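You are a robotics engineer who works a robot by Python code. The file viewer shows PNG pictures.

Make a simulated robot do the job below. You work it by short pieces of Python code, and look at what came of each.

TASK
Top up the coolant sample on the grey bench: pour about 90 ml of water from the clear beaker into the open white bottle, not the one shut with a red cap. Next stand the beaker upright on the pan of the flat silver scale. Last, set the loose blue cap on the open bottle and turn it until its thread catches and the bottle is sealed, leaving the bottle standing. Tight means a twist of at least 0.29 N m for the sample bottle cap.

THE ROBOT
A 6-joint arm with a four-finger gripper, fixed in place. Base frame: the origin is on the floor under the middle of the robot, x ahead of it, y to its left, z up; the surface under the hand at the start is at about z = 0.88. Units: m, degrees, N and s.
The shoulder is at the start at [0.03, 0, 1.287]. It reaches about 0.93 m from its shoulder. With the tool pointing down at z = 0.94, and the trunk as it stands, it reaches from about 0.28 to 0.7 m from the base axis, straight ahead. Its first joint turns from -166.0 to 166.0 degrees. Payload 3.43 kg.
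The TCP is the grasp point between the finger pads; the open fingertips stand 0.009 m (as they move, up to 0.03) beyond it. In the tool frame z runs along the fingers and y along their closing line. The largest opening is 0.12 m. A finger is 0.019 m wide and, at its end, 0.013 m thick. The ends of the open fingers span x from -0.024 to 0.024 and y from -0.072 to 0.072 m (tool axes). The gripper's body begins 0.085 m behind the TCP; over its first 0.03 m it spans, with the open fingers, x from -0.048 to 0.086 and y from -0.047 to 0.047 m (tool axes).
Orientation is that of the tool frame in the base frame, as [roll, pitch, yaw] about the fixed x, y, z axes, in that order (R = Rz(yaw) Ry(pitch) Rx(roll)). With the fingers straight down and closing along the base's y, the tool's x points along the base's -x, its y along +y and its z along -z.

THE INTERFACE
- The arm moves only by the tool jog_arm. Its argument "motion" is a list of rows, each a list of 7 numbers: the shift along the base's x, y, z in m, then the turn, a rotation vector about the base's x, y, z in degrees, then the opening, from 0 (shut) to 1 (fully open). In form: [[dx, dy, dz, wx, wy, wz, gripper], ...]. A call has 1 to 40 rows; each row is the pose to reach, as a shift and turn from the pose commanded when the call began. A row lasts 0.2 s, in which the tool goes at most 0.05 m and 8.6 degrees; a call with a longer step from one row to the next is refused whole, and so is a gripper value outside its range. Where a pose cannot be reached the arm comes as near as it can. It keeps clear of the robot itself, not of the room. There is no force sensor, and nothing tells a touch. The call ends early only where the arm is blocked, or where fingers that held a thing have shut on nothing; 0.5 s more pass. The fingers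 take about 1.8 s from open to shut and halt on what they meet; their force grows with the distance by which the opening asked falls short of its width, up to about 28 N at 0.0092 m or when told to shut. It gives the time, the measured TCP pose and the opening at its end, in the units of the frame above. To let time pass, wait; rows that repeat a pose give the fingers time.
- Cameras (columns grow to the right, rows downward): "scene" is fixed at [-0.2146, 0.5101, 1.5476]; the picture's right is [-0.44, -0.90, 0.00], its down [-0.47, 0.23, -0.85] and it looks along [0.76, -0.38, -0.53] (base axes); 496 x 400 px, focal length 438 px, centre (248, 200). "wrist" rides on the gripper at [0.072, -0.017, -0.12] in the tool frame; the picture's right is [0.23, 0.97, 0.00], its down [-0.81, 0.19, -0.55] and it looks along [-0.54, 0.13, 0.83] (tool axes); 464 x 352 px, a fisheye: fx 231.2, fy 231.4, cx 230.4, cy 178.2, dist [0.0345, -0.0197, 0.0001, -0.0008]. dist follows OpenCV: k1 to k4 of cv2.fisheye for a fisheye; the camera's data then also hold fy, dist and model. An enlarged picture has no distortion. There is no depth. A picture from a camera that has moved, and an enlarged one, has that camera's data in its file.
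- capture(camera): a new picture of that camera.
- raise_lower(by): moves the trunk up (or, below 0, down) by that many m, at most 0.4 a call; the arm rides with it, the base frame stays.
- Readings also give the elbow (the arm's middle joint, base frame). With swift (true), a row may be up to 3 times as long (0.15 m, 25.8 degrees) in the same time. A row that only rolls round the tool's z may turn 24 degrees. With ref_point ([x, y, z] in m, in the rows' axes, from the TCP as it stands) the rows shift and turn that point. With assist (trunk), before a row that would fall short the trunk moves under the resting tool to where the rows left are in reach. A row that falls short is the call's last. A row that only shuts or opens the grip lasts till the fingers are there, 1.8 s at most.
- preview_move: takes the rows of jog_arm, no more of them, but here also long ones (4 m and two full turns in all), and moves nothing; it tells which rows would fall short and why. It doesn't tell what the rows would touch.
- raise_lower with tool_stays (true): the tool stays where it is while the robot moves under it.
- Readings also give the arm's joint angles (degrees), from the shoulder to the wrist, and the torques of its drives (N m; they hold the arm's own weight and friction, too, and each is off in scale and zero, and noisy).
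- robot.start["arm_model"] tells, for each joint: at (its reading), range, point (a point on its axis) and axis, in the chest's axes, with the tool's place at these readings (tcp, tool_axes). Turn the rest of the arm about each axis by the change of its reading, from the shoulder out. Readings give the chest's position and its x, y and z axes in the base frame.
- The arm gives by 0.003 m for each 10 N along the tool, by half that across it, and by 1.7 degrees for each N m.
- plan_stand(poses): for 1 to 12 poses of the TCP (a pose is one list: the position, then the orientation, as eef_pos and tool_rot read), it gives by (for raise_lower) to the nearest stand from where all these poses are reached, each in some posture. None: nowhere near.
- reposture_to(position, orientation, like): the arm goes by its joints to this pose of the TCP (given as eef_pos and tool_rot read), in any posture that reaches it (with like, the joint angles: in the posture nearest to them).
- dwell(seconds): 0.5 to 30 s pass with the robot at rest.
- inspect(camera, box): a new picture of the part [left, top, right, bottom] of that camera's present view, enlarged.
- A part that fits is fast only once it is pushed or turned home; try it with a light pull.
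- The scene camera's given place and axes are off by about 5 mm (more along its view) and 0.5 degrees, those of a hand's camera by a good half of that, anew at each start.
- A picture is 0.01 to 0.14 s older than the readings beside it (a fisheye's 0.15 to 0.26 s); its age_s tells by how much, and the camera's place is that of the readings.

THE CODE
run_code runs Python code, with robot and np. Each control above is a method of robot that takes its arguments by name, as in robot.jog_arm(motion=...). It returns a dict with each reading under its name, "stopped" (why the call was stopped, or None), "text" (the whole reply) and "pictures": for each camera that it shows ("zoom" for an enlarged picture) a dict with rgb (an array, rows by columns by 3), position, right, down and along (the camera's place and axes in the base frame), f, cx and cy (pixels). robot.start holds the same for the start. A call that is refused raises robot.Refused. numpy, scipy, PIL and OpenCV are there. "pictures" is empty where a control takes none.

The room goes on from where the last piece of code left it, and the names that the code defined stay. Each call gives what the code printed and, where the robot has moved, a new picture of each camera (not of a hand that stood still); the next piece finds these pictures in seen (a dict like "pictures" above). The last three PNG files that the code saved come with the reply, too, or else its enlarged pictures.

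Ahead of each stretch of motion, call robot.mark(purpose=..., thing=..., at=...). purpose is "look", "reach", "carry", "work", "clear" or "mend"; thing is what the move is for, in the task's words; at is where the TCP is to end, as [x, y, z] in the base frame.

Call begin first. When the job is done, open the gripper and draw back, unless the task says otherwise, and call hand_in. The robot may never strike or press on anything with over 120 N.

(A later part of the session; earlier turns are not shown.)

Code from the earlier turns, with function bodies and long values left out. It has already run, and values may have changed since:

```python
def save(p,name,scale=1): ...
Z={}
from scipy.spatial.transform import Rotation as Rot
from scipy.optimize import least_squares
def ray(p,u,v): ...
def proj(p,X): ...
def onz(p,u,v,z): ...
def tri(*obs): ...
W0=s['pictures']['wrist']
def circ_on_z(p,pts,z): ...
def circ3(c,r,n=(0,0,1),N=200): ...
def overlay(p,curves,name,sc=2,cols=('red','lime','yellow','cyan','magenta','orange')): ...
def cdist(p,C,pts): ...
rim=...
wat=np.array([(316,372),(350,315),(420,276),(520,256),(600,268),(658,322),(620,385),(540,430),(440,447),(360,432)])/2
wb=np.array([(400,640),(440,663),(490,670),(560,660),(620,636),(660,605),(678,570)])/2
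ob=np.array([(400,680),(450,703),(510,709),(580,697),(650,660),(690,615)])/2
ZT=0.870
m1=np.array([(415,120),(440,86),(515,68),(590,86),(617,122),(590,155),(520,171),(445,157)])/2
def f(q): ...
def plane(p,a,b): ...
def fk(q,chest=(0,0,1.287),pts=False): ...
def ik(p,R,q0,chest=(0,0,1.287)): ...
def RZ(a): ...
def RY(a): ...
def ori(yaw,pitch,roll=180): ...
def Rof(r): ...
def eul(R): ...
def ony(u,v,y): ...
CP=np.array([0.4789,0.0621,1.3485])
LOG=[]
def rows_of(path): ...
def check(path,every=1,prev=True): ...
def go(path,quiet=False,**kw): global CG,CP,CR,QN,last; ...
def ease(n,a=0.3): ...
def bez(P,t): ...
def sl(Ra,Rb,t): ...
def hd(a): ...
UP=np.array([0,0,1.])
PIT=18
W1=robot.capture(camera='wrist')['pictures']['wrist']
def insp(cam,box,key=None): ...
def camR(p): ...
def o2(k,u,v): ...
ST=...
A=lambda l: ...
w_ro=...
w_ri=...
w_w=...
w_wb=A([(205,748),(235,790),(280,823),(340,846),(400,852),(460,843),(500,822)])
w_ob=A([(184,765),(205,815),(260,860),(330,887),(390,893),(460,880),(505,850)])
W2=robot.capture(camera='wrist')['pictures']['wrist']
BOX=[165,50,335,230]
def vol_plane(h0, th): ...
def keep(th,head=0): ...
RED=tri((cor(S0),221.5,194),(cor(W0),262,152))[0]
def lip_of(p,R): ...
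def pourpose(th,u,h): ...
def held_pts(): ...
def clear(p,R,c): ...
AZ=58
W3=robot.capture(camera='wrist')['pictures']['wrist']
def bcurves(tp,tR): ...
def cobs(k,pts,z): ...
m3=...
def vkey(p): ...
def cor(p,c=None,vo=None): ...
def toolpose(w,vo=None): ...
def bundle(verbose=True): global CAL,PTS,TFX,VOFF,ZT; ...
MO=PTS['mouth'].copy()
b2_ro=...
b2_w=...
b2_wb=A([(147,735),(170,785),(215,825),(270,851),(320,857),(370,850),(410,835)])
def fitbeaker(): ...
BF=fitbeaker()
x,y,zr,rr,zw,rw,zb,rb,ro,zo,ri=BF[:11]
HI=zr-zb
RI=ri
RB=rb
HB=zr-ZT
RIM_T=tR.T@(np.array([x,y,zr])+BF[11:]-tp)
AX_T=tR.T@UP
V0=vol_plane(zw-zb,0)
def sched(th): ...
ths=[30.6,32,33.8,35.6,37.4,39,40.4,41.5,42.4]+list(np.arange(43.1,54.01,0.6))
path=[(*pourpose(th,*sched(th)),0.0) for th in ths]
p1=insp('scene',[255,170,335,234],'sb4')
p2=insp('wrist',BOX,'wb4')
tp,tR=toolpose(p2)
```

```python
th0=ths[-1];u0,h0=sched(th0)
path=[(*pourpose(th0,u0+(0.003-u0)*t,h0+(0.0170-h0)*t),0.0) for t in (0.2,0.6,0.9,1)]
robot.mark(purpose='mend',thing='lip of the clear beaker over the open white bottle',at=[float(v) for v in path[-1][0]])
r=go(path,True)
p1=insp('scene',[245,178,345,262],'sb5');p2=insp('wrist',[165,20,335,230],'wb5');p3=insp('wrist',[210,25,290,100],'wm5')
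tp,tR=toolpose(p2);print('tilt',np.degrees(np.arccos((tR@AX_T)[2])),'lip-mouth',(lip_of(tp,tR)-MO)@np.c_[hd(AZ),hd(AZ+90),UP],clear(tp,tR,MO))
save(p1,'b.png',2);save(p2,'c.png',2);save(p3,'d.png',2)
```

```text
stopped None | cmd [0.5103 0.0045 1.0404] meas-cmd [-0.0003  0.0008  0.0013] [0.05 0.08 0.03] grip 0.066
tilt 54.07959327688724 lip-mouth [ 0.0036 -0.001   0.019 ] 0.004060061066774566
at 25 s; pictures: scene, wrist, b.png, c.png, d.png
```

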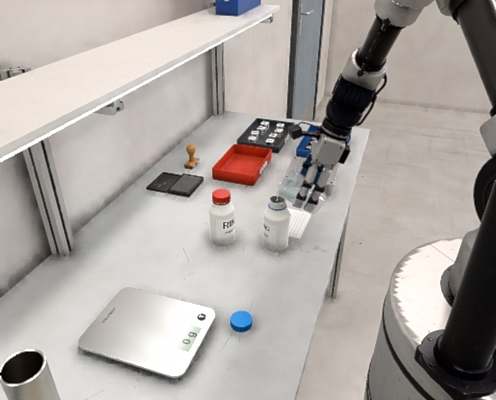

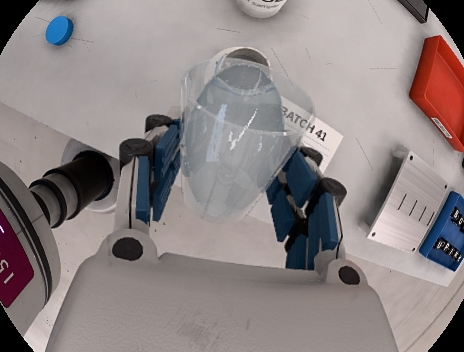

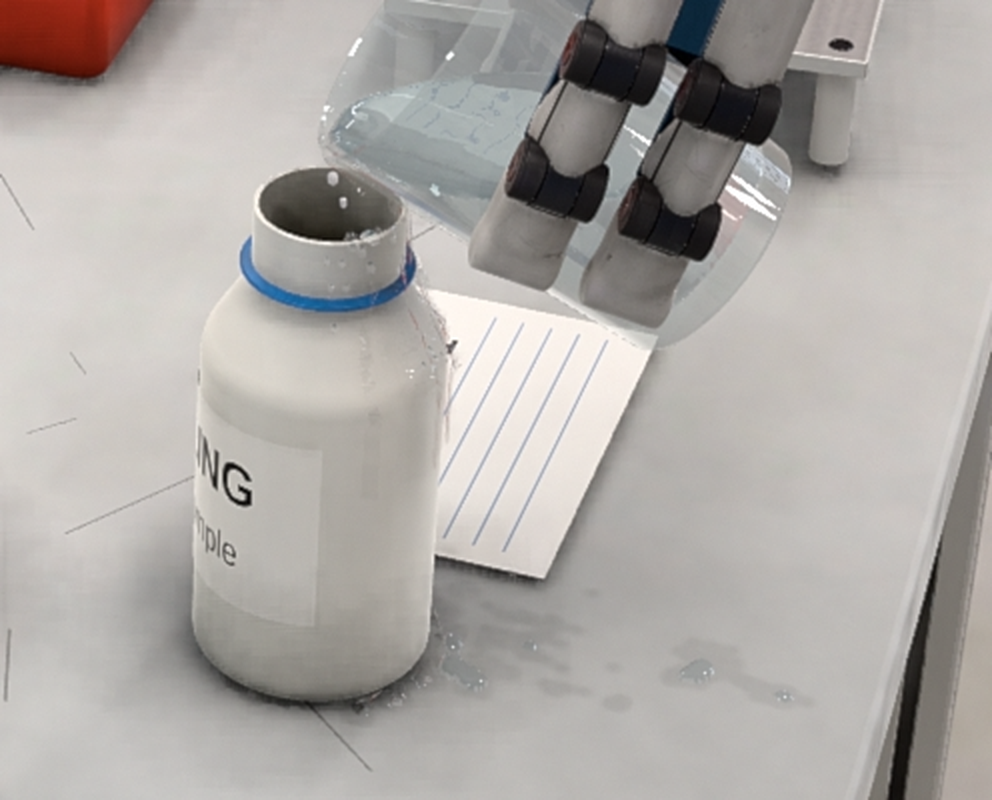

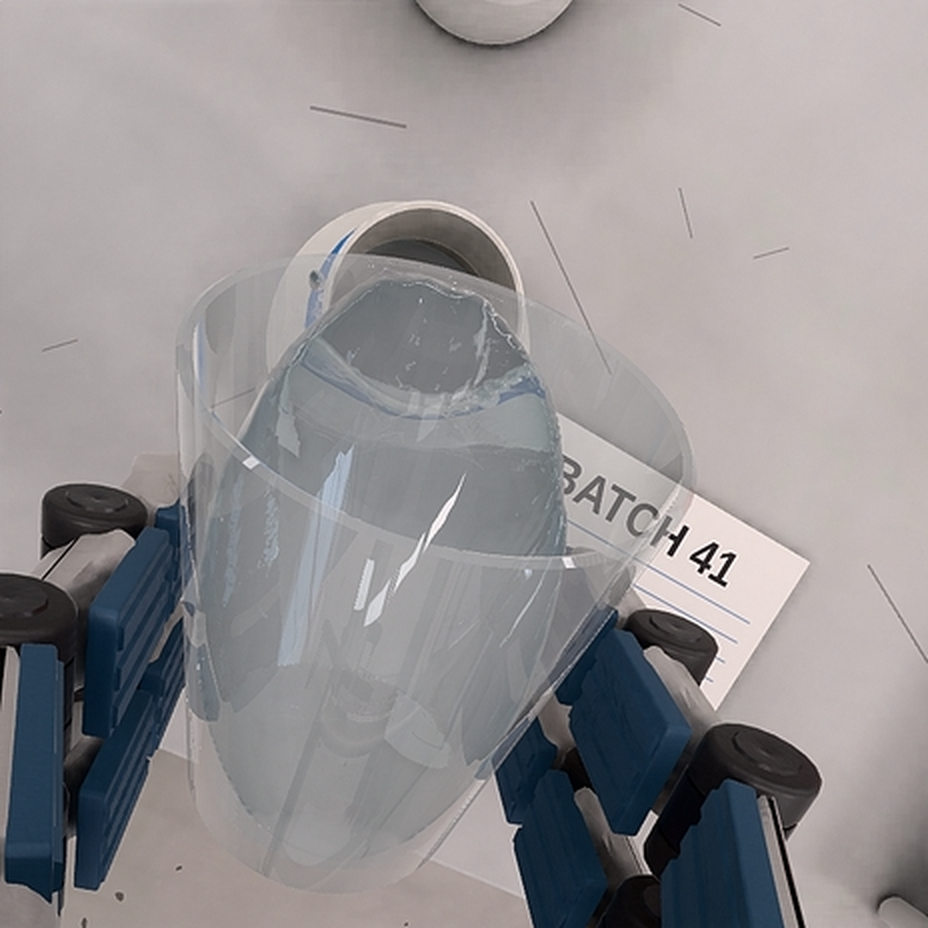

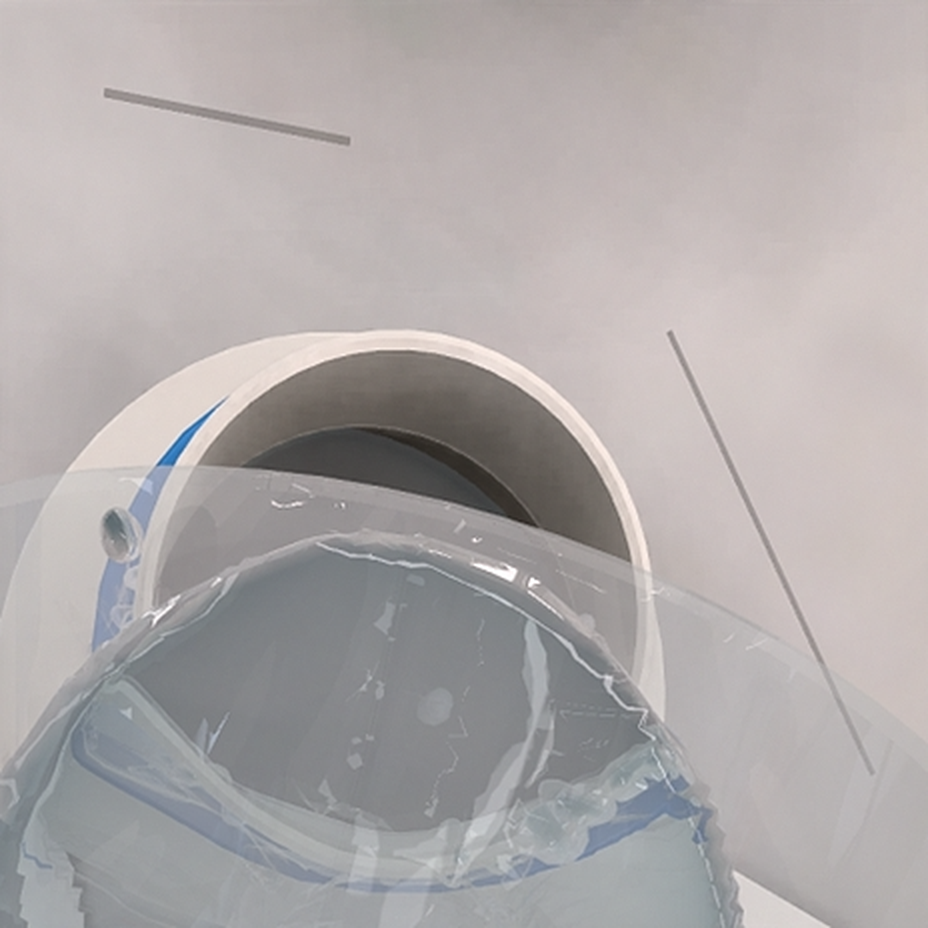

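```python
def wline(tp,tR,head):
    a=tR@AX_T;c=tp+tR@RIM_T;d=-(UP-a*(a@UP));d/=np.linalg.norm(d);e=np.cross(a,d)
    zl=(c+RI*d)[2]+head;out=[]
    for t in np.linspace(0,2*np.pi,240):
        n=d*np.cos(t)+e*np.sin(t);P1=c+RI*n;P0=c-a*HI+RB*n;k=(zl-P0[2])/(P1[2]-P0[2])
        if 0<=k<=1: out.append(P0+k*(P1-P0))
    b=c-a*HI;k=(zl-b[2])/d[2]
    if abs(k)<RB: out+=[b+k*d+w*np.sqrt(RB*RB-k*k)*e for w in np.linspace(-1,1,40)]
    return np.array(out)
def enh(p,lo=100,hi=200):
    q=dict(p);q['rgb']=np.clip((p['rgb'].astype(float)-lo)*255/(hi-lo),0,255).astype(np.uint8);return q
p2=insp('wrist',BOX,'wb6');p1=insp('scene',[270,168,335,220],'sb6');p3=insp('scene',[262,215,335,265],'spill1')
tp,tR=toolpose(p2)
overlay(enh(cor(p2)),[wline(tp,tR,h) for h in (0,0.002,0.004)],'b.png')
overlay(enh(cor(p1),110,220),[wline(tp,tR,h) for h in (0,0.002,0.004)],'c.png')
save(enh(p3,80,230),'d.png',2)
print([keep(54.08,h) for h in (0,0.002,0.004)])
```

```text
[np.float64(113.76040099170399), np.float64(124.09689510405752), np.float64(134.34886095645405)]
at 27 s; pictures: b.png, c.png, d.png
```

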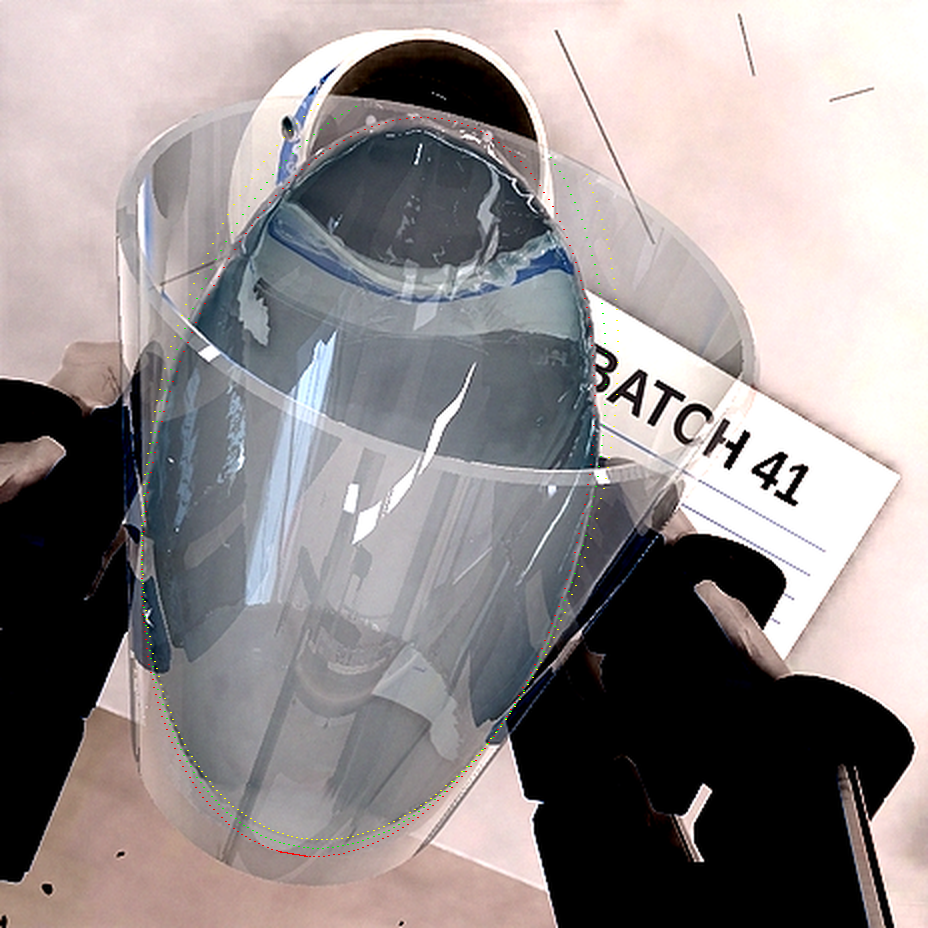

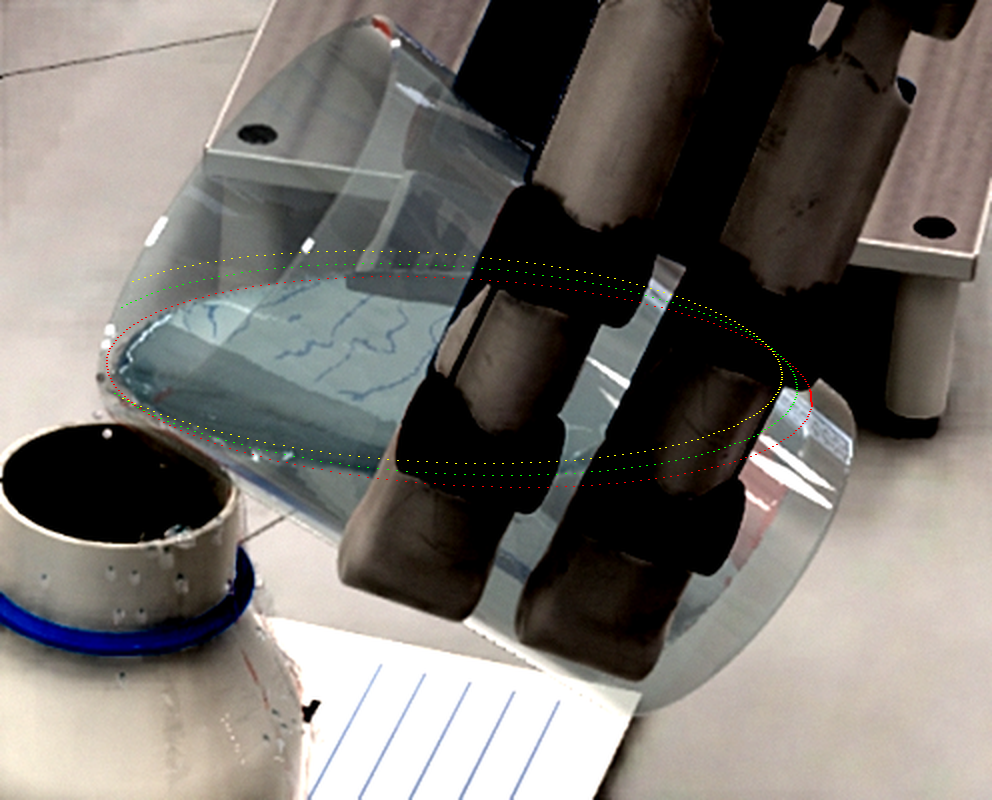

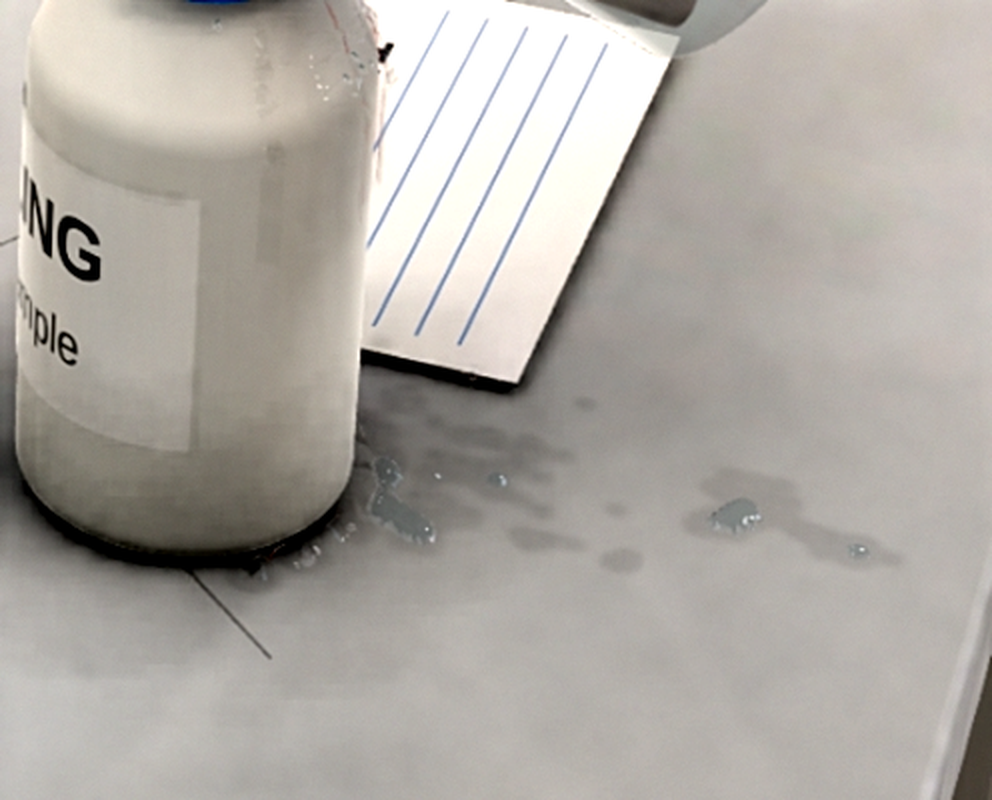

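```python
def pourpose(th,u,h,l=0.0):
    R=ori(AZ,PIT+th);return MO+hd(AZ)*u+hd(AZ+90)*l+UP*h-lip_of(np.zeros(3),R),R
def sched2(th):
    u=np.interp(th,[th0,55.5,66],[0.003,0.0042,0.0042]);return u,(u+0.0196)/np.tan(np.radians(th+3.6))+0.0022,np.interp(th,[th0,55.5],[0,0.0012])
ths2=np.linspace(th0,65.0,17)[1:]
path=[(*pourpose(th,*sched2(th)),0.0) for th in ths2]
print([round(clear(p,R,MO),4).item() for p,R,g in path])
robot.mark(purpose='work',thing='pour water from the clear beaker into the open white bottle',at=[float(v) for v in path[-1][0]])
r=go(path,True)
p1=insp('scene',[255,170,335,234],'sb7');p2=insp('wrist',BOX,'wb7');p3=insp('scene',[262,215,335,265],'spill2')
tp,tR=toolpose(p2);print('tilt',np.degrees(np.arccos((tR@AX_T)[2])),'lip-mouth',(lip_of(tp,tR)-MO)@np.c_[hd(AZ),hd(AZ+90),UP])
save(p1,'b.png',2);save(p2,'c.png',2);save(enh(p3,80,230),'d.png',2)
```

```text
[0.0022, 0.0023, 0.0023, 0.0022, 0.0022, 0.0022, 0.0023, 0.0023, 0.0024, 0.0025, 0.0024, 0.0024, 0.0023, 0.0023, 0.0023, 0.0023]
stopped None | cmd [0.5116 0.0089 1.0479] meas-cmd [-0.      0.0002  0.0006] [-0.02 -0.22 -0.22] grip 0.066
tilt 64.82081329764375 lip-mouth [0.0044 0.0016 0.0129]
at 31 s; pictures: scene, wrist, b.png, c.png, d.png
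```

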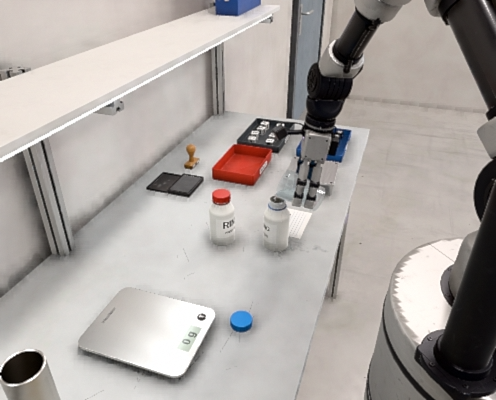

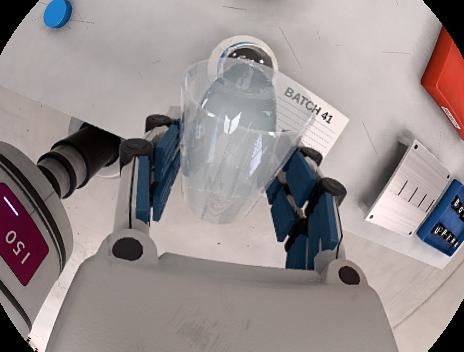

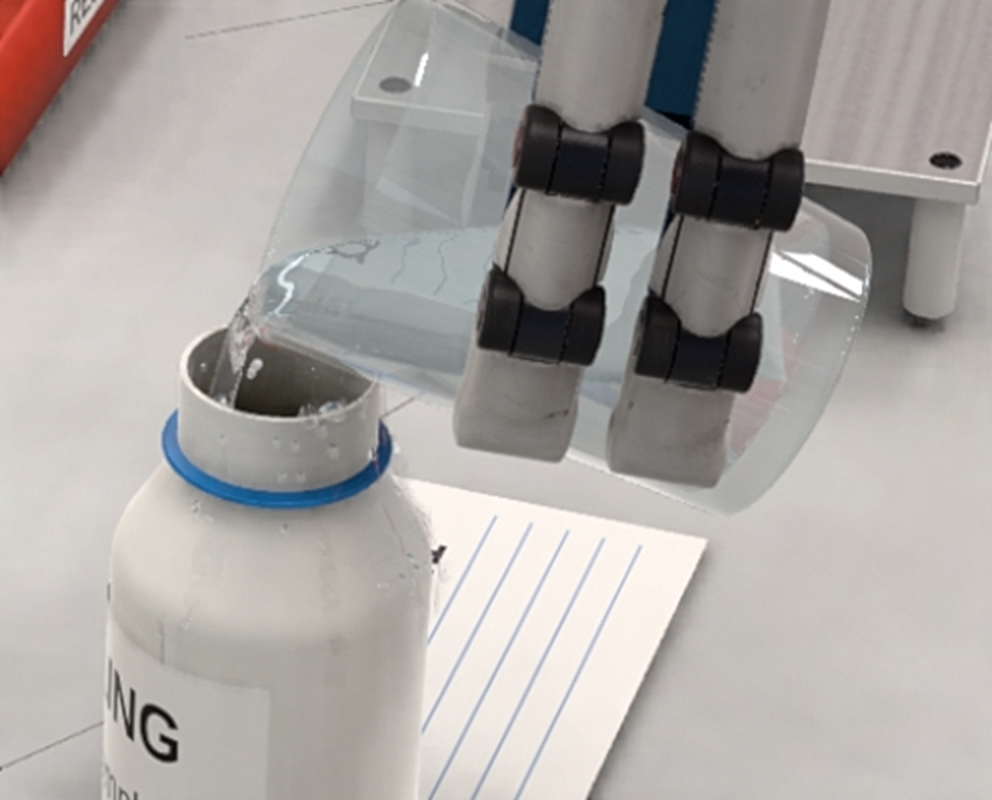

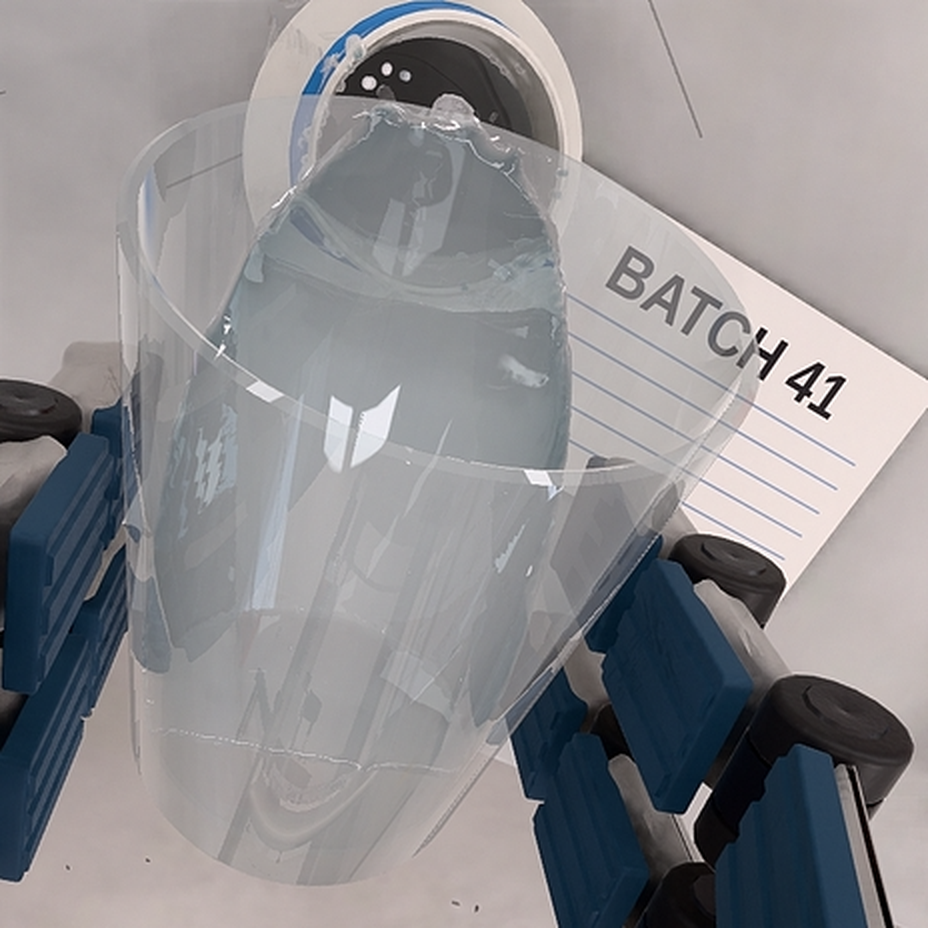

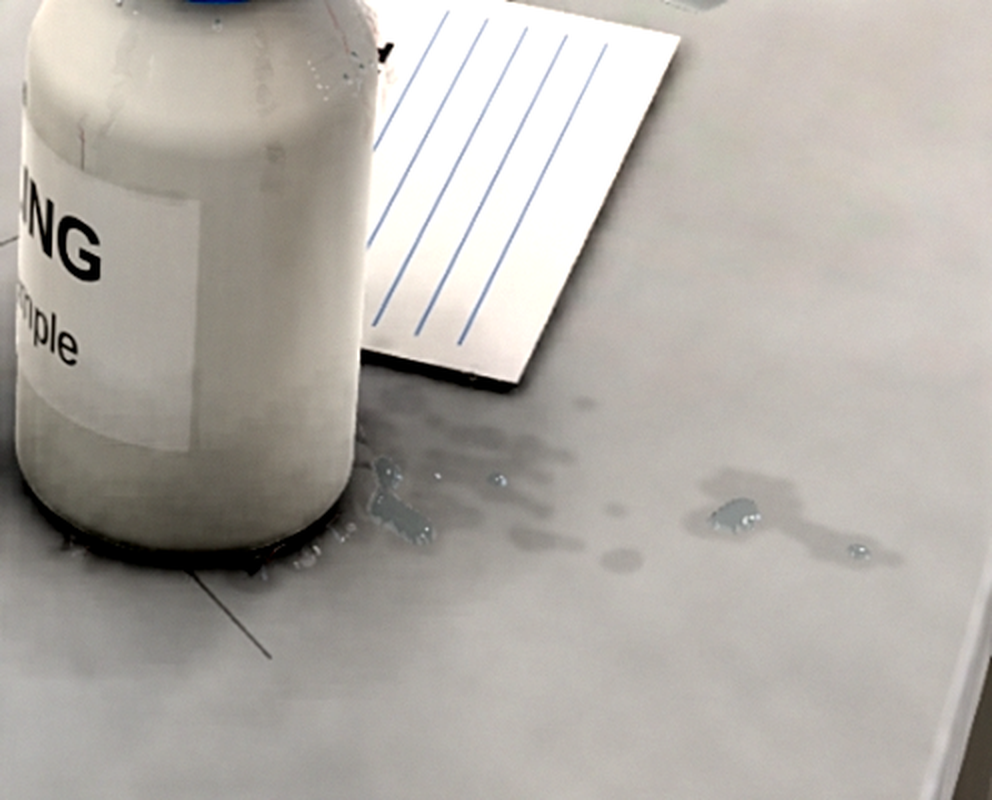

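```python
p2=insp('wrist',BOX,'wb8');p1=insp('scene',[266,168,331,220],'sb8')
tp,tR=toolpose(p2)
overlay(enh(cor(p2)),[wline(tp,tR,h) for h in (0,0.002,0.004)],'b.png')
overlay(enh(cor(p1),110,220),[wline(tp,tR,h) for h in (0,0.002,0.004)],'c.png')
print([keep(64.85,h) for h in (0,0.001,0.002,0.004)])
```

```text
[np.float64(62.922501146472634), np.float64(67.68434767328901), np.float64(72.58222184634714), np.float64(82.70181573515404)]
at 35 s; pictures: b.png, c.png
```

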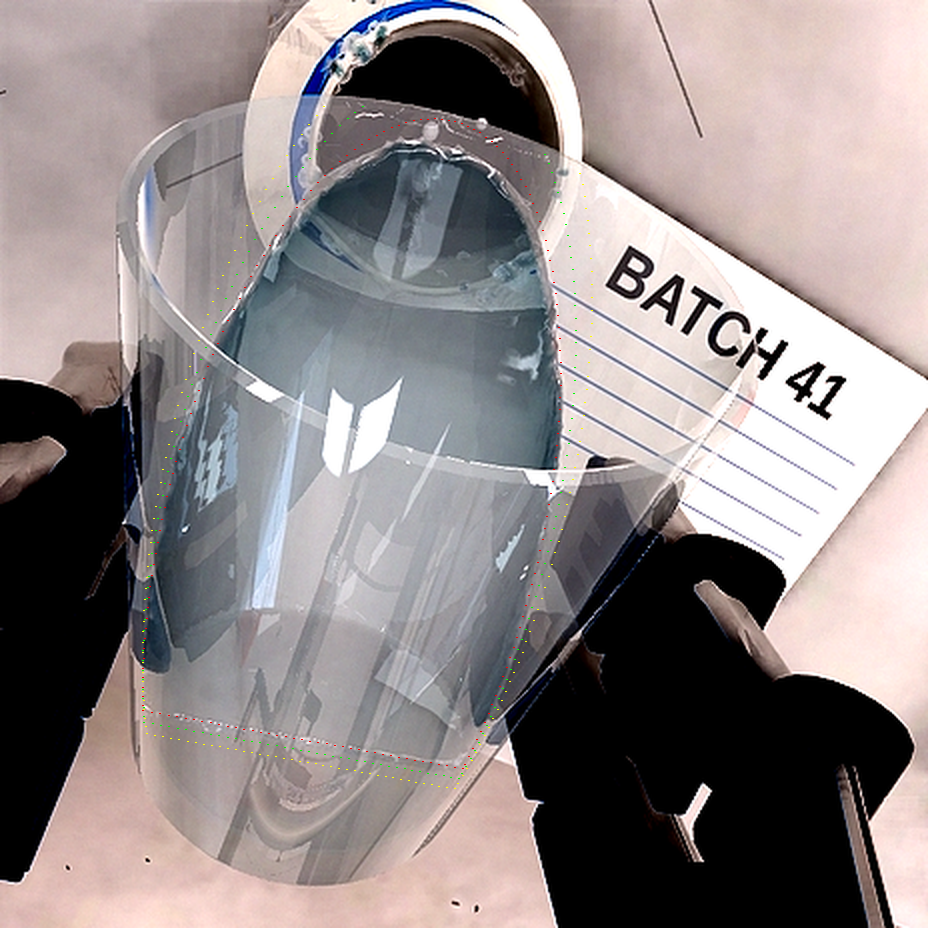

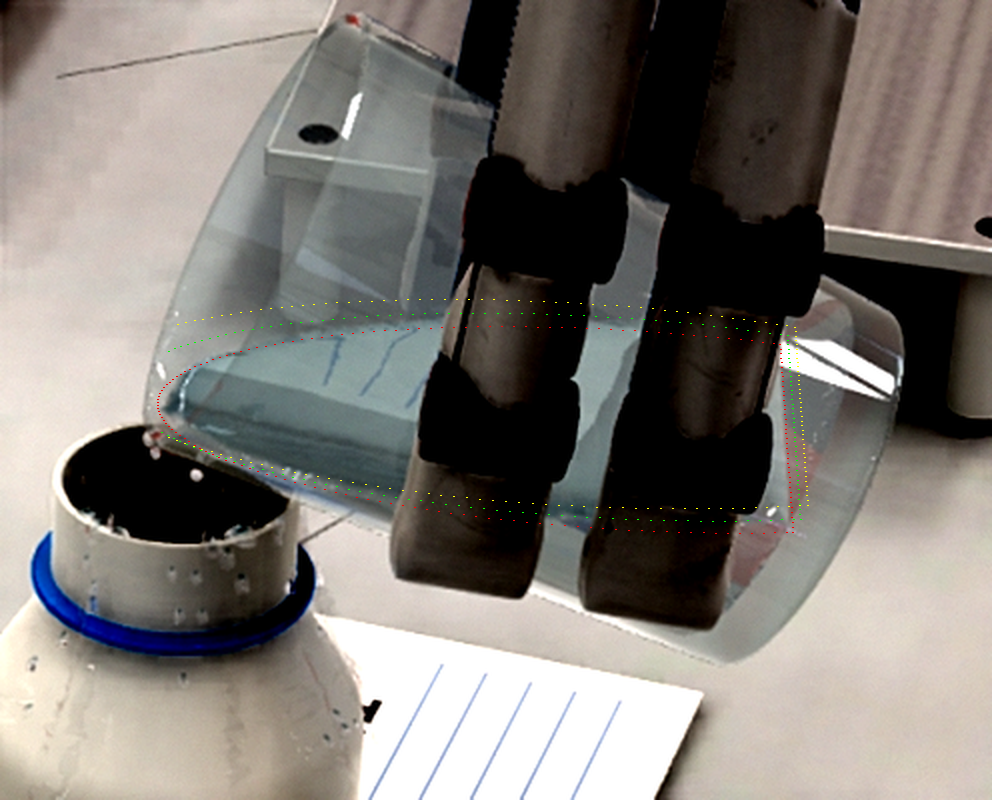

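```python
ZS=0.8990
cs_=[onz(cor(Z['scale']),*a,ZS) for a in [(185,75),(38,243),(335,335),(437,143)]];SC=np.mean(cs_,0);print(cs_,SC)
print('tube',onz(cor(W0),426,66,ZT))
from scipy.interpolate import CubicSpline, PchipInterpolator
SCP=SC+hd(45)*0.006
YS=68;RS=ori(YS,PIT)
off=RS@(RIM_T-AX_T*HB);place=np.r_[(SCP-off)[:2],LOG[1][0][2]+ZS-ZT+0.0003];print(place,SCP-off)
def key(th,u,h): return np.r_[pourpose(th,u,h,0.001)[0],AZ,th]
K=np.array([np.r_[CP,AZ,65],key(55,0.001,0.019),key(40,-0.003,0.033),key(24,-0.012,0.064)+[-0.008,0.004,0,0,0],[0.475,0.05,1.088,59,7],[0.435,0.19,1.075,62,0],[0.408,0.34,1.03,66.5,0],[place[0],place[1]-0.004,place[2]+0.03,YS,0],np.r_[place,YS,0]])
T=np.array([0,0.9,1.5,2.1,2.9,3.8,4.8,5.9,7.0])
sp=CubicSpline(T,K,bc_type='clamped');sp2=PchipInterpolator(np.r_[-1,T],np.r_[65,K[:,4]])
path=[(sp(t)[:3],ori(sp(t)[3],PIT+float(sp2(t))),0.0) for t in np.arange(0.2,7.01,0.2)]
print([(round(clear(p,R,MO),3).item(),round(clear(p,R,RED),3).item()) for p,R,g in path])
check(path,1)
```

```text
[array([0.5303, 0.428 , 0.899 ]), array([0.4177, 0.5464, 0.899 ]), array([0.2722, 0.3997, 0.899 ]), array([0.3875, 0.2878, 0.899 ])] [0.402  0.4155 0.899 ]
tube [0.2515 0.6261 0.8804]
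[0.4013 0.4083 0.943 ] [0.4013 0.4083 0.9444]
[(0.003, 0.109), (0.003, 0.11), (0.005, 0.111), (0.006, 0.113), (0.006, 0.114), (0.007, 0.115), (0.01, 0.118), (0.013, 0.123), (0.018, 0.129), (0.023, 0.137), (0.026, 0.144), (0.026, 0.148), (0.023, 0.145), (0.027, 0.138), (0.036, 0.129), (0.045, 0.122), (0.059, 0.113), (0.079, 0.107), (0.099, 0.112), (0.115, 0.125), (0.133, 0.141), (0.148, 0.158), (0.161, 0.172), (0.17, 0.183), (0.176, 0.191), (0.179, 0.197), (0.182, 0.201), (0.183, 0.205), (0.184, 0.207), (0.184, 0.209), (0.184, 0.211), (0.184, 0.211), (0.183, 0.211), (0.183, 0.211), (0.183, 0.211)]
0 [0.511 0.008 1.048] [  2.  38.   0. 107.  13.  31. 109.] err 0.0 wrist [ 0.494 -0.02   1.293] step 0.001 0.7
1 [0.511 0.007 1.047] [  3.  38.   0. 108.  17.  30. 104.] err 0.0 wrist [ 0.489 -0.028  1.292] step 0.001 1.9
2 [0.51  0.006 1.046] [  5.  38.   0. 110.  23.  29.  97.] err 0.0 wrist [ 0.482 -0.039  1.288] step 0.002 2.7
3 [0.509 0.004 1.045] [  7.  38.   0. 111.  31.  28.  88.] err 0.0 wrist [ 0.474 -0.052  1.284] step 0.002 3.1
4 [0.508 0.003 1.043] [  9.  38.   0. 112.  40.  28.  78.] err 0.0 wrist [ 0.466 -0.065  1.277] step 0.002 3.4
5 [0.508 0.002 1.041] [ 11.  39.   0. 114.  52.  29.  65.] err 0.0 wrist [ 0.455 -0.083  1.268] step 0.002 4.9
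6 [0.507 0.    1.04 ] [ 14.  39.   0. 115.  64.  31.  51.] err 0.0 wrist [ 0.443 -0.103  1.256] step 0.002 5.6
7 [ 0.505 -0.001  1.04 ] [ 17.  41.   0. 117.  72.  35.  40.] err 0.0 wrist [ 0.43  -0.121  1.244] step 0.003 5.3
8 [ 0.502 -0.002  1.043] [ 20.  42.   0. 118.  78.  40.  32.] err 0.0 wrist [ 0.417 -0.138  1.232] step 0.004 5.5
9 [ 0.498 -0.002  1.048] [ 22.  43.   0. 119.  82.  45.  25.] err 0.0 wrist [ 0.404 -0.152  1.222] step 0.007 5.4
10 [0.494 0.002 1.056] [ 24.  43.   0. 120.  85.  50.  21.] err 0.0 wrist [ 0.393 -0.16   1.214] step 0.01 4.9
11 [0.489 0.01  1.066] [ 25.  44.   0. 122.  87.  55.  17.] err 0.0 wrist [ 0.382 -0.164  1.207] step 0.013 4.9
12 [0.485 0.022 1.077] [ 25.  45.   0. 124.  89.  59.  14.] err 0.0 wrist [ 0.372 -0.161  1.201] step 0.017 4.6
13 [0.479 0.039 1.085] [ 24.  45.   0. 126.  92.  63.  11.] err 0.0 wrist [ 0.363 -0.151  1.195] step 0.02 3.7
14 [0.471 0.062 1.09 ] [ 22.  45.   0. 128.  96.  65.   7.] err 0.0 wrist [ 0.355 -0.133  1.19 ] step 0.024 2.5
15 [0.462 0.09  1.09 ] [ 19.  46.   0. 131. 100.  68.   3.] err 0.0 wrist [ 0.346 -0.109  1.182] step 0.029 2.3
16 [0.453 0.121 1.087] [ 15.  47.   0. 133. 105.  70.  -1.] err 0.0 wrist [ 0.338 -0.081  1.171] step 0.033 2.0
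17 [0.444 0.155 1.082] [ 10.  49.   0. 135. 111.  73.  -4.] err 0.0 wrist [ 0.33  -0.051  1.161] step 0.036 1.5
18 [0.435 0.19  1.075] [  4.  51.   0. 136. 116.  75.  -7.] err 0.0 wrist [ 0.324 -0.018  1.152] step 0.036 1.0
19 [0.427 0.224 1.067] [ -3.  53.   0. 136. 122.  76.  -8.] err 0.0 wrist [0.32  0.014 1.144] step 0.036 0.9
20 [0.421 0.257 1.059] [ -9.  54.   0. 135. 127.  78.  -8.] err 0.0 wrist [0.317 0.045 1.135] step 0.035 1.0
21 [0.416 0.288 1.05 ] [-15.  56.   0. 134. 132.  78.  -8.] err 0.0 wrist [0.315 0.075 1.126] step 0.033 1.0
22 [0.411 0.316 1.04 ] [-20.  58.   0. 132. 136.  79.  -7.] err 0.0 wrist [0.314 0.101 1.117] step 0.03 0.9
23 [0.408 0.34  1.03 ] [-24.  59.   0. 129. 139.  79.  -6.] err 0.0 wrist [0.314 0.124 1.107] step 0.026 0.7
24 [0.405 0.36  1.02 ] [-27.  61.   0. 127. 141.  78.  -5.] err 0.0 wrist [0.314 0.142 1.096] step 0.022 0.6
25 [0.404 0.375 1.009] [-29.  63.   0. 125. 143.  78.  -5.] err 0.0 wrist [0.313 0.157 1.085] step 0.019 0.4
26 [0.403 0.387 0.998] [-31.  65.   0. 123. 144.  78.  -5.] err 0.0 wrist [0.313 0.169 1.075] step 0.016 0.3
27 [0.402 0.396 0.988] [-32.  67.   0. 121. 145.  78.  -4.] err 0.0 wrist [0.313 0.177 1.064] step 0.014 0.2
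28 [0.401 0.402 0.978] [-33.  68.   0. 119. 146.  78.  -4.] err 0.0 wrist [0.313 0.183 1.054] step 0.012 0.1
29 [0.401 0.406 0.968] [-34.  70.   0. 118. 147.  78.  -4.] err 0.0 wrist [0.313 0.187 1.045] step 0.01 0.0
30 [0.401 0.408 0.96 ] [-34.  71.   0. 116. 147.  78.  -4.] err 0.0 wrist [0.313 0.189 1.037] step 0.009 0.0
31 [0.401 0.409 0.953] [-34.  72.   0. 115. 147.  78.  -4.] err 0.0 wrist [0.313 0.19  1.03 ] step 0.007 0.0
32 [0.401 0.409 0.948] [-34.  73.   0. 115. 147.  79.  -5.] err 0.0 wrist [0.313 0.19  1.024] step 0.005 0.0
33 [0.401 0.408 0.944] [-34.  74.   0. 114. 147.  79.  -5.] err 0.0 wrist [0.313 0.19  1.021] step 0.004 0.0
34 [0.401 0.408 0.943] [-34.  74.   0. 114. 147.  79.  -5.] err 0.0 wrist [0.313 0.19  1.02 ] step 0.001 0.0
every row is in reach
at 35 s; pictures: scene, wrist
```

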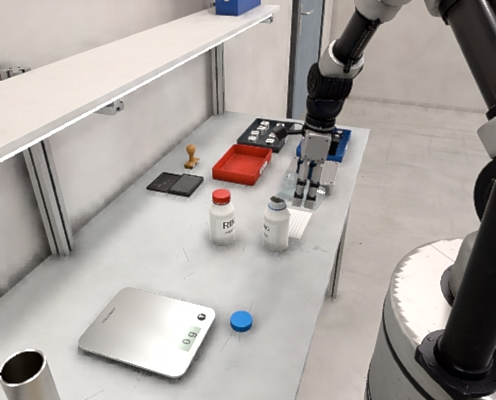

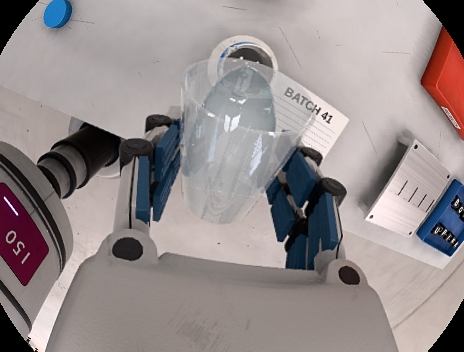

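```python
robot.mark(purpose='carry',thing='clear beaker onto the pan of the silver scale',at=[float(v) for v in place])
r=go(path)
p2=insp('wrist',BOX,'wb9');p1=insp('scene',[75,255,235,385],'sb9')
tp,tR=toolpose(p2);a=tR@AX_T;c=tp+tR@RIM_T;print('true-cmd',tp-CP,'bottom',c-a*HB,a)
overlay(cor(p2),bcurves(tp,tR)[:3]+[circ3(c-a*(HI-0.0245),RB+(RI-RB)*0.0245/HI)],'b.png');save(p1,'c.png',2)
print(vol_plane(0.0245,0))
```

```text
time_s: 42.1
eef_pos: [0.4014, 0.4077, 0.9438]
tool_rot: [-179.7, -72.1, 67.4]
grip_width: 0.066
joint angles: [-33.8, 74.2, 0.0, 114.0, 147.1, 79.0, -4.5]
joint torques: [0.07, -22.75, 0.7, -2.08, -0.25, 2.63, -0.06]
elbow: [0.3216, 0.1945, 1.3486]
joints allow a turn about the tool's z of: [170.0, -160.0]
trunk travel left (down, up): [-0.198, 0.242]
chest position: [-0.0011, -0.0012, 1.2878]
chest axes: [[1.0, 0.0, -0.0001], [0.0, 1.0, -0.0001], [0.0001, 0.0001, 1.0]]
stopped None | cmd [0.4013 0.4083 0.943 ] meas-cmd [ 0.0001 -0.0006  0.0008] [ 0.13  0.05 -0.31] grip 0.066
true-cmd [0.0004 0.0002 0.0002] bottom [0.4065 0.4201 0.8978] [-0.001  -0.0019  1.    ]
65.61805554538046
at 42 s; pictures: scene, wrist, b.png, c.png
```

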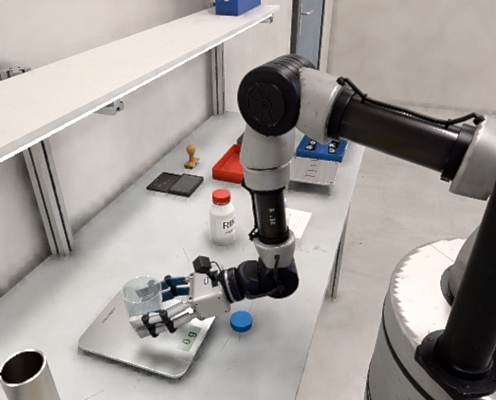

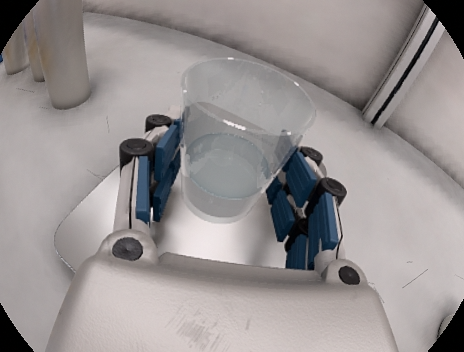

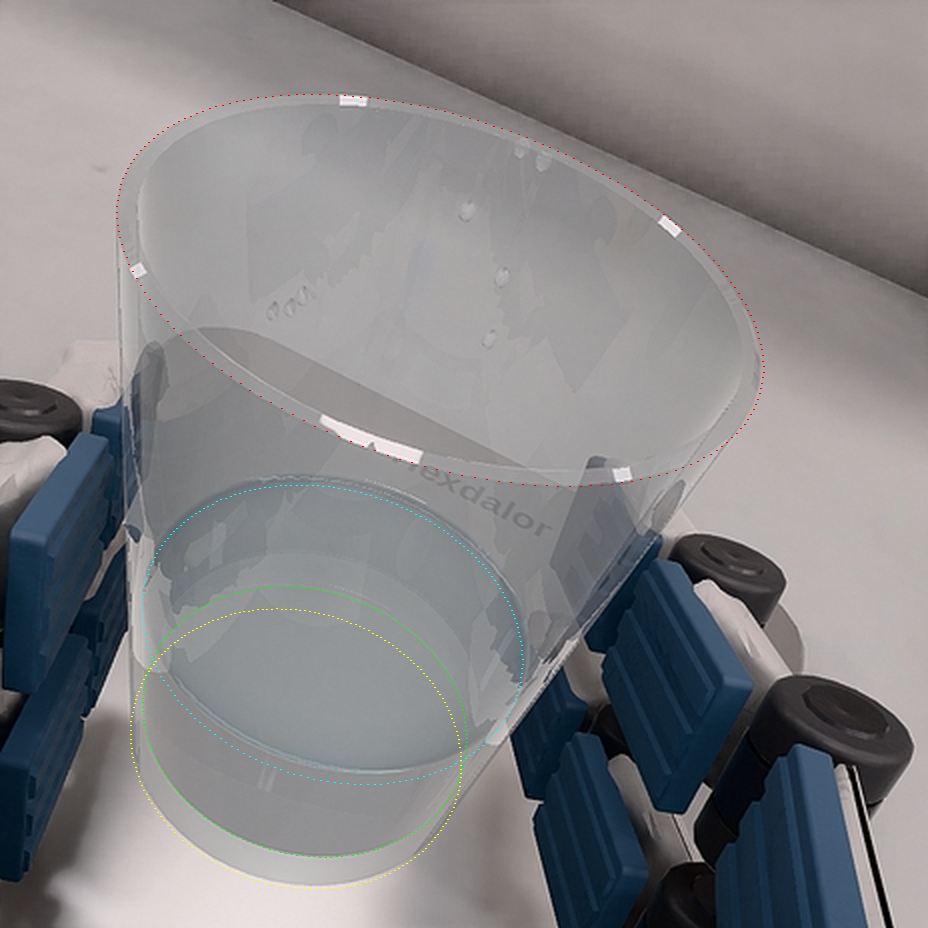

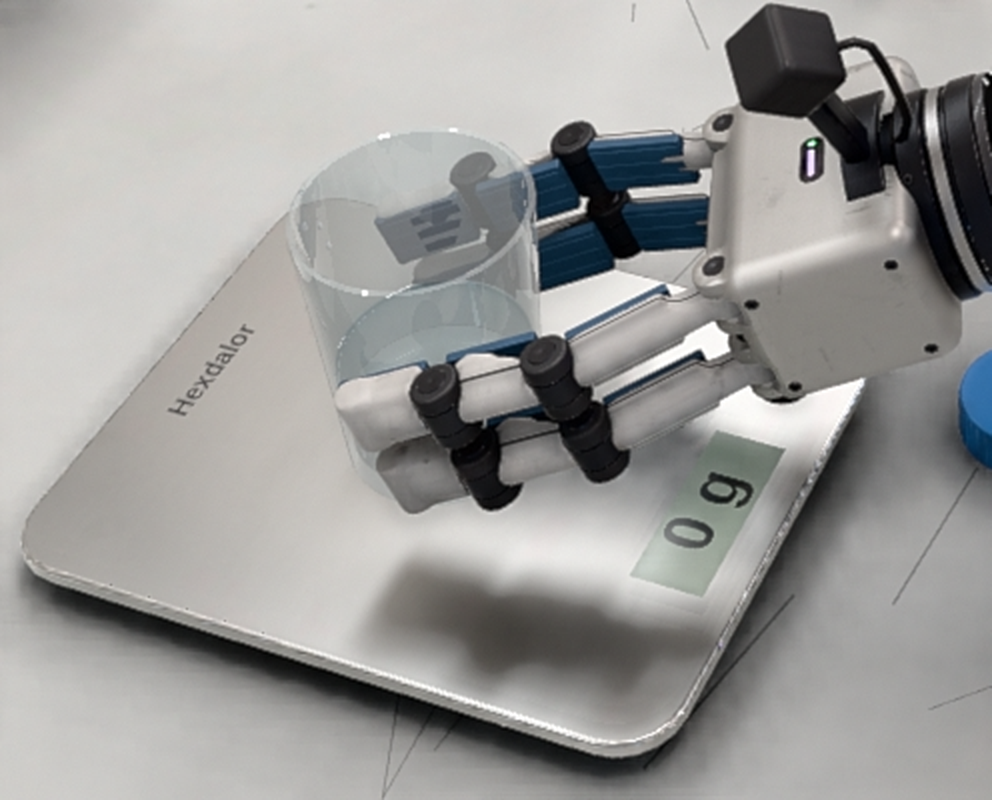

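```python
p2=insp('wrist',BOX,'wb10');p1=insp('scene',[75,255,235,385],'sb10')
save(enh(p2),'b.png',2);save(p1,'c.png',1.5)
print(tri((cor(Z['wb9']),521/2,518/2),(cor(Z['slogo']),413/2,400/2)),PTS['lo'])
```

```text
(array([0.4757, 0.4703, 0.8989]), [0.0012, 0.0012]) [0.4771 0.4705 0.8992]
at 42 s; pictures: b.png, c.png
```

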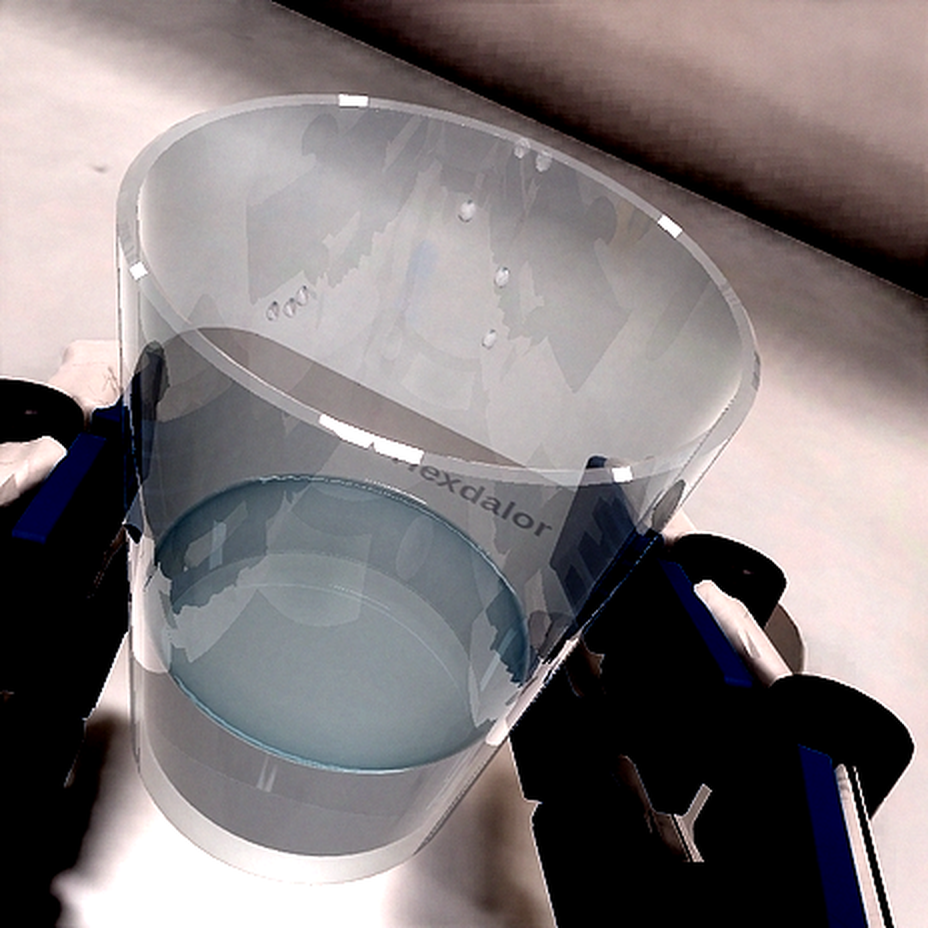

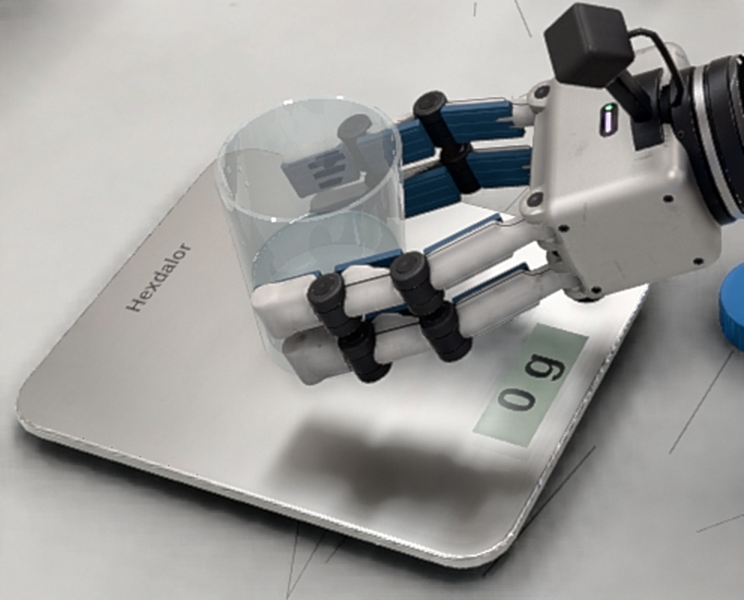

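```python
def level(k,pts):
    p=cor(Z[k]);tp,tR=toolpose(Z[k]);a=tR@AX_T;c=tp+tR@RIM_T
    f=lambda q:cdist(p,circ3(c-a*(HI-q[0]),RB+(RI-RB)*q[0]/HI),A(pts))
    r=least_squares(f,[0.03],x_scale=0.01);return r.x[0],vol_plane(r.x[0],0),np.std(r.fun)
print(level('wb2',b2_w*2))
print(level('wb10',[(157,545),(195,505),(250,481),(300,476),(370,485),(440,518),(495,570),(522,620),(528,660),(470,752),(420,768),(360,772),(290,758),(225,727),(175,680)]))
```

```text
(np.float64(0.054784006495650656), np.float64(156.55314428049613), np.float64(0.6970439516561902))
(np.float64(0.026914542773932067), np.float64(72.42786744801421), np.float64(0.8172403981648442))
at 42 s; pictures: none, as the robot has not moved
```

```python
def wl2(tp,tR,h0,inset=0.0,n=UP):
    a=tR@AX_T;c=tp+tR@RIM_T;d=np.cross(a,tR[:,1]);d/=np.linalg.norm(d);e=np.cross(a,d);Pz=(c-a*(HI-h0))@n
    t=np.linspace(0,2*np.pi,240);N=np.outer(np.cos(t),d)+np.outer(np.sin(t),e)
    P1=c+(RI-inset)*N;P0=c-a*HI+(RB-inset)*N;k=(Pz-P0@n)/((P1-P0)@n);return P0+k[:,None]*(P1-P0)
def lev2(k,pts):
    p=cor(Z[k]);tp,tR=toolpose(Z[k]);th=np.degrees(np.arccos((tR@AX_T)[2]))
    r=least_squares(lambda q:cdist(p,wl2(tp,tR,*q),A(pts)),[0.04,0],x_scale=0.01);print(k,th,r.x,vol_plane(r.x[0],th),np.std(r.fun));return wl2(tp,tR,*r.x)
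lev2('wb2',b2_w*2)
c3=lev2('wb3',[(192,322),(225,275),(280,245),(340,224),(400,225),(460,245),(520,285),(565,340),(595,400),(608,470),(608,540),(590,610),(440,735),(380,738),(320,728),(260,703),(200,650),(165,580)])
c10=lev2('wb10',[(157,545),(195,505),(250,481),(300,476),(370,485),(440,518),(495,570),(522,620),(528,660),(470,752),(420,768),(360,772),(290,758),(225,727),(175,680)])
overlay(enh(cor(Z['wb3'])),[c3,wl2(*toolpose(Z['wb3']),0.0543)],'b.png')
save(enh(insp('wrist',[185,125,275,230],'wb11')),'c.png',2)
save(enh(insp('scene',[110,270,175,335],'sb11'),110,230),'d.png',2)
```

```text
code31:7: RuntimeWarning: invalid value encountered in arccos
  p=cor(Z[k]);tp,tR=toolpose(Z[k]);th=np.degrees(np.arccos((tR@AX_T)[2]))
wb2 nan [0.0548 0.0002] nan 0.7052867605977556
wb3 29.922466864729248 [0.0531 0.0004] 152.1584012021603 2.2163943060626417
wb10 0.12138016048001085 [0.027  0.0004] 72.77684314979452 0.8063961686620191
at 42 s; pictures: b.png, c.png, d.png
```

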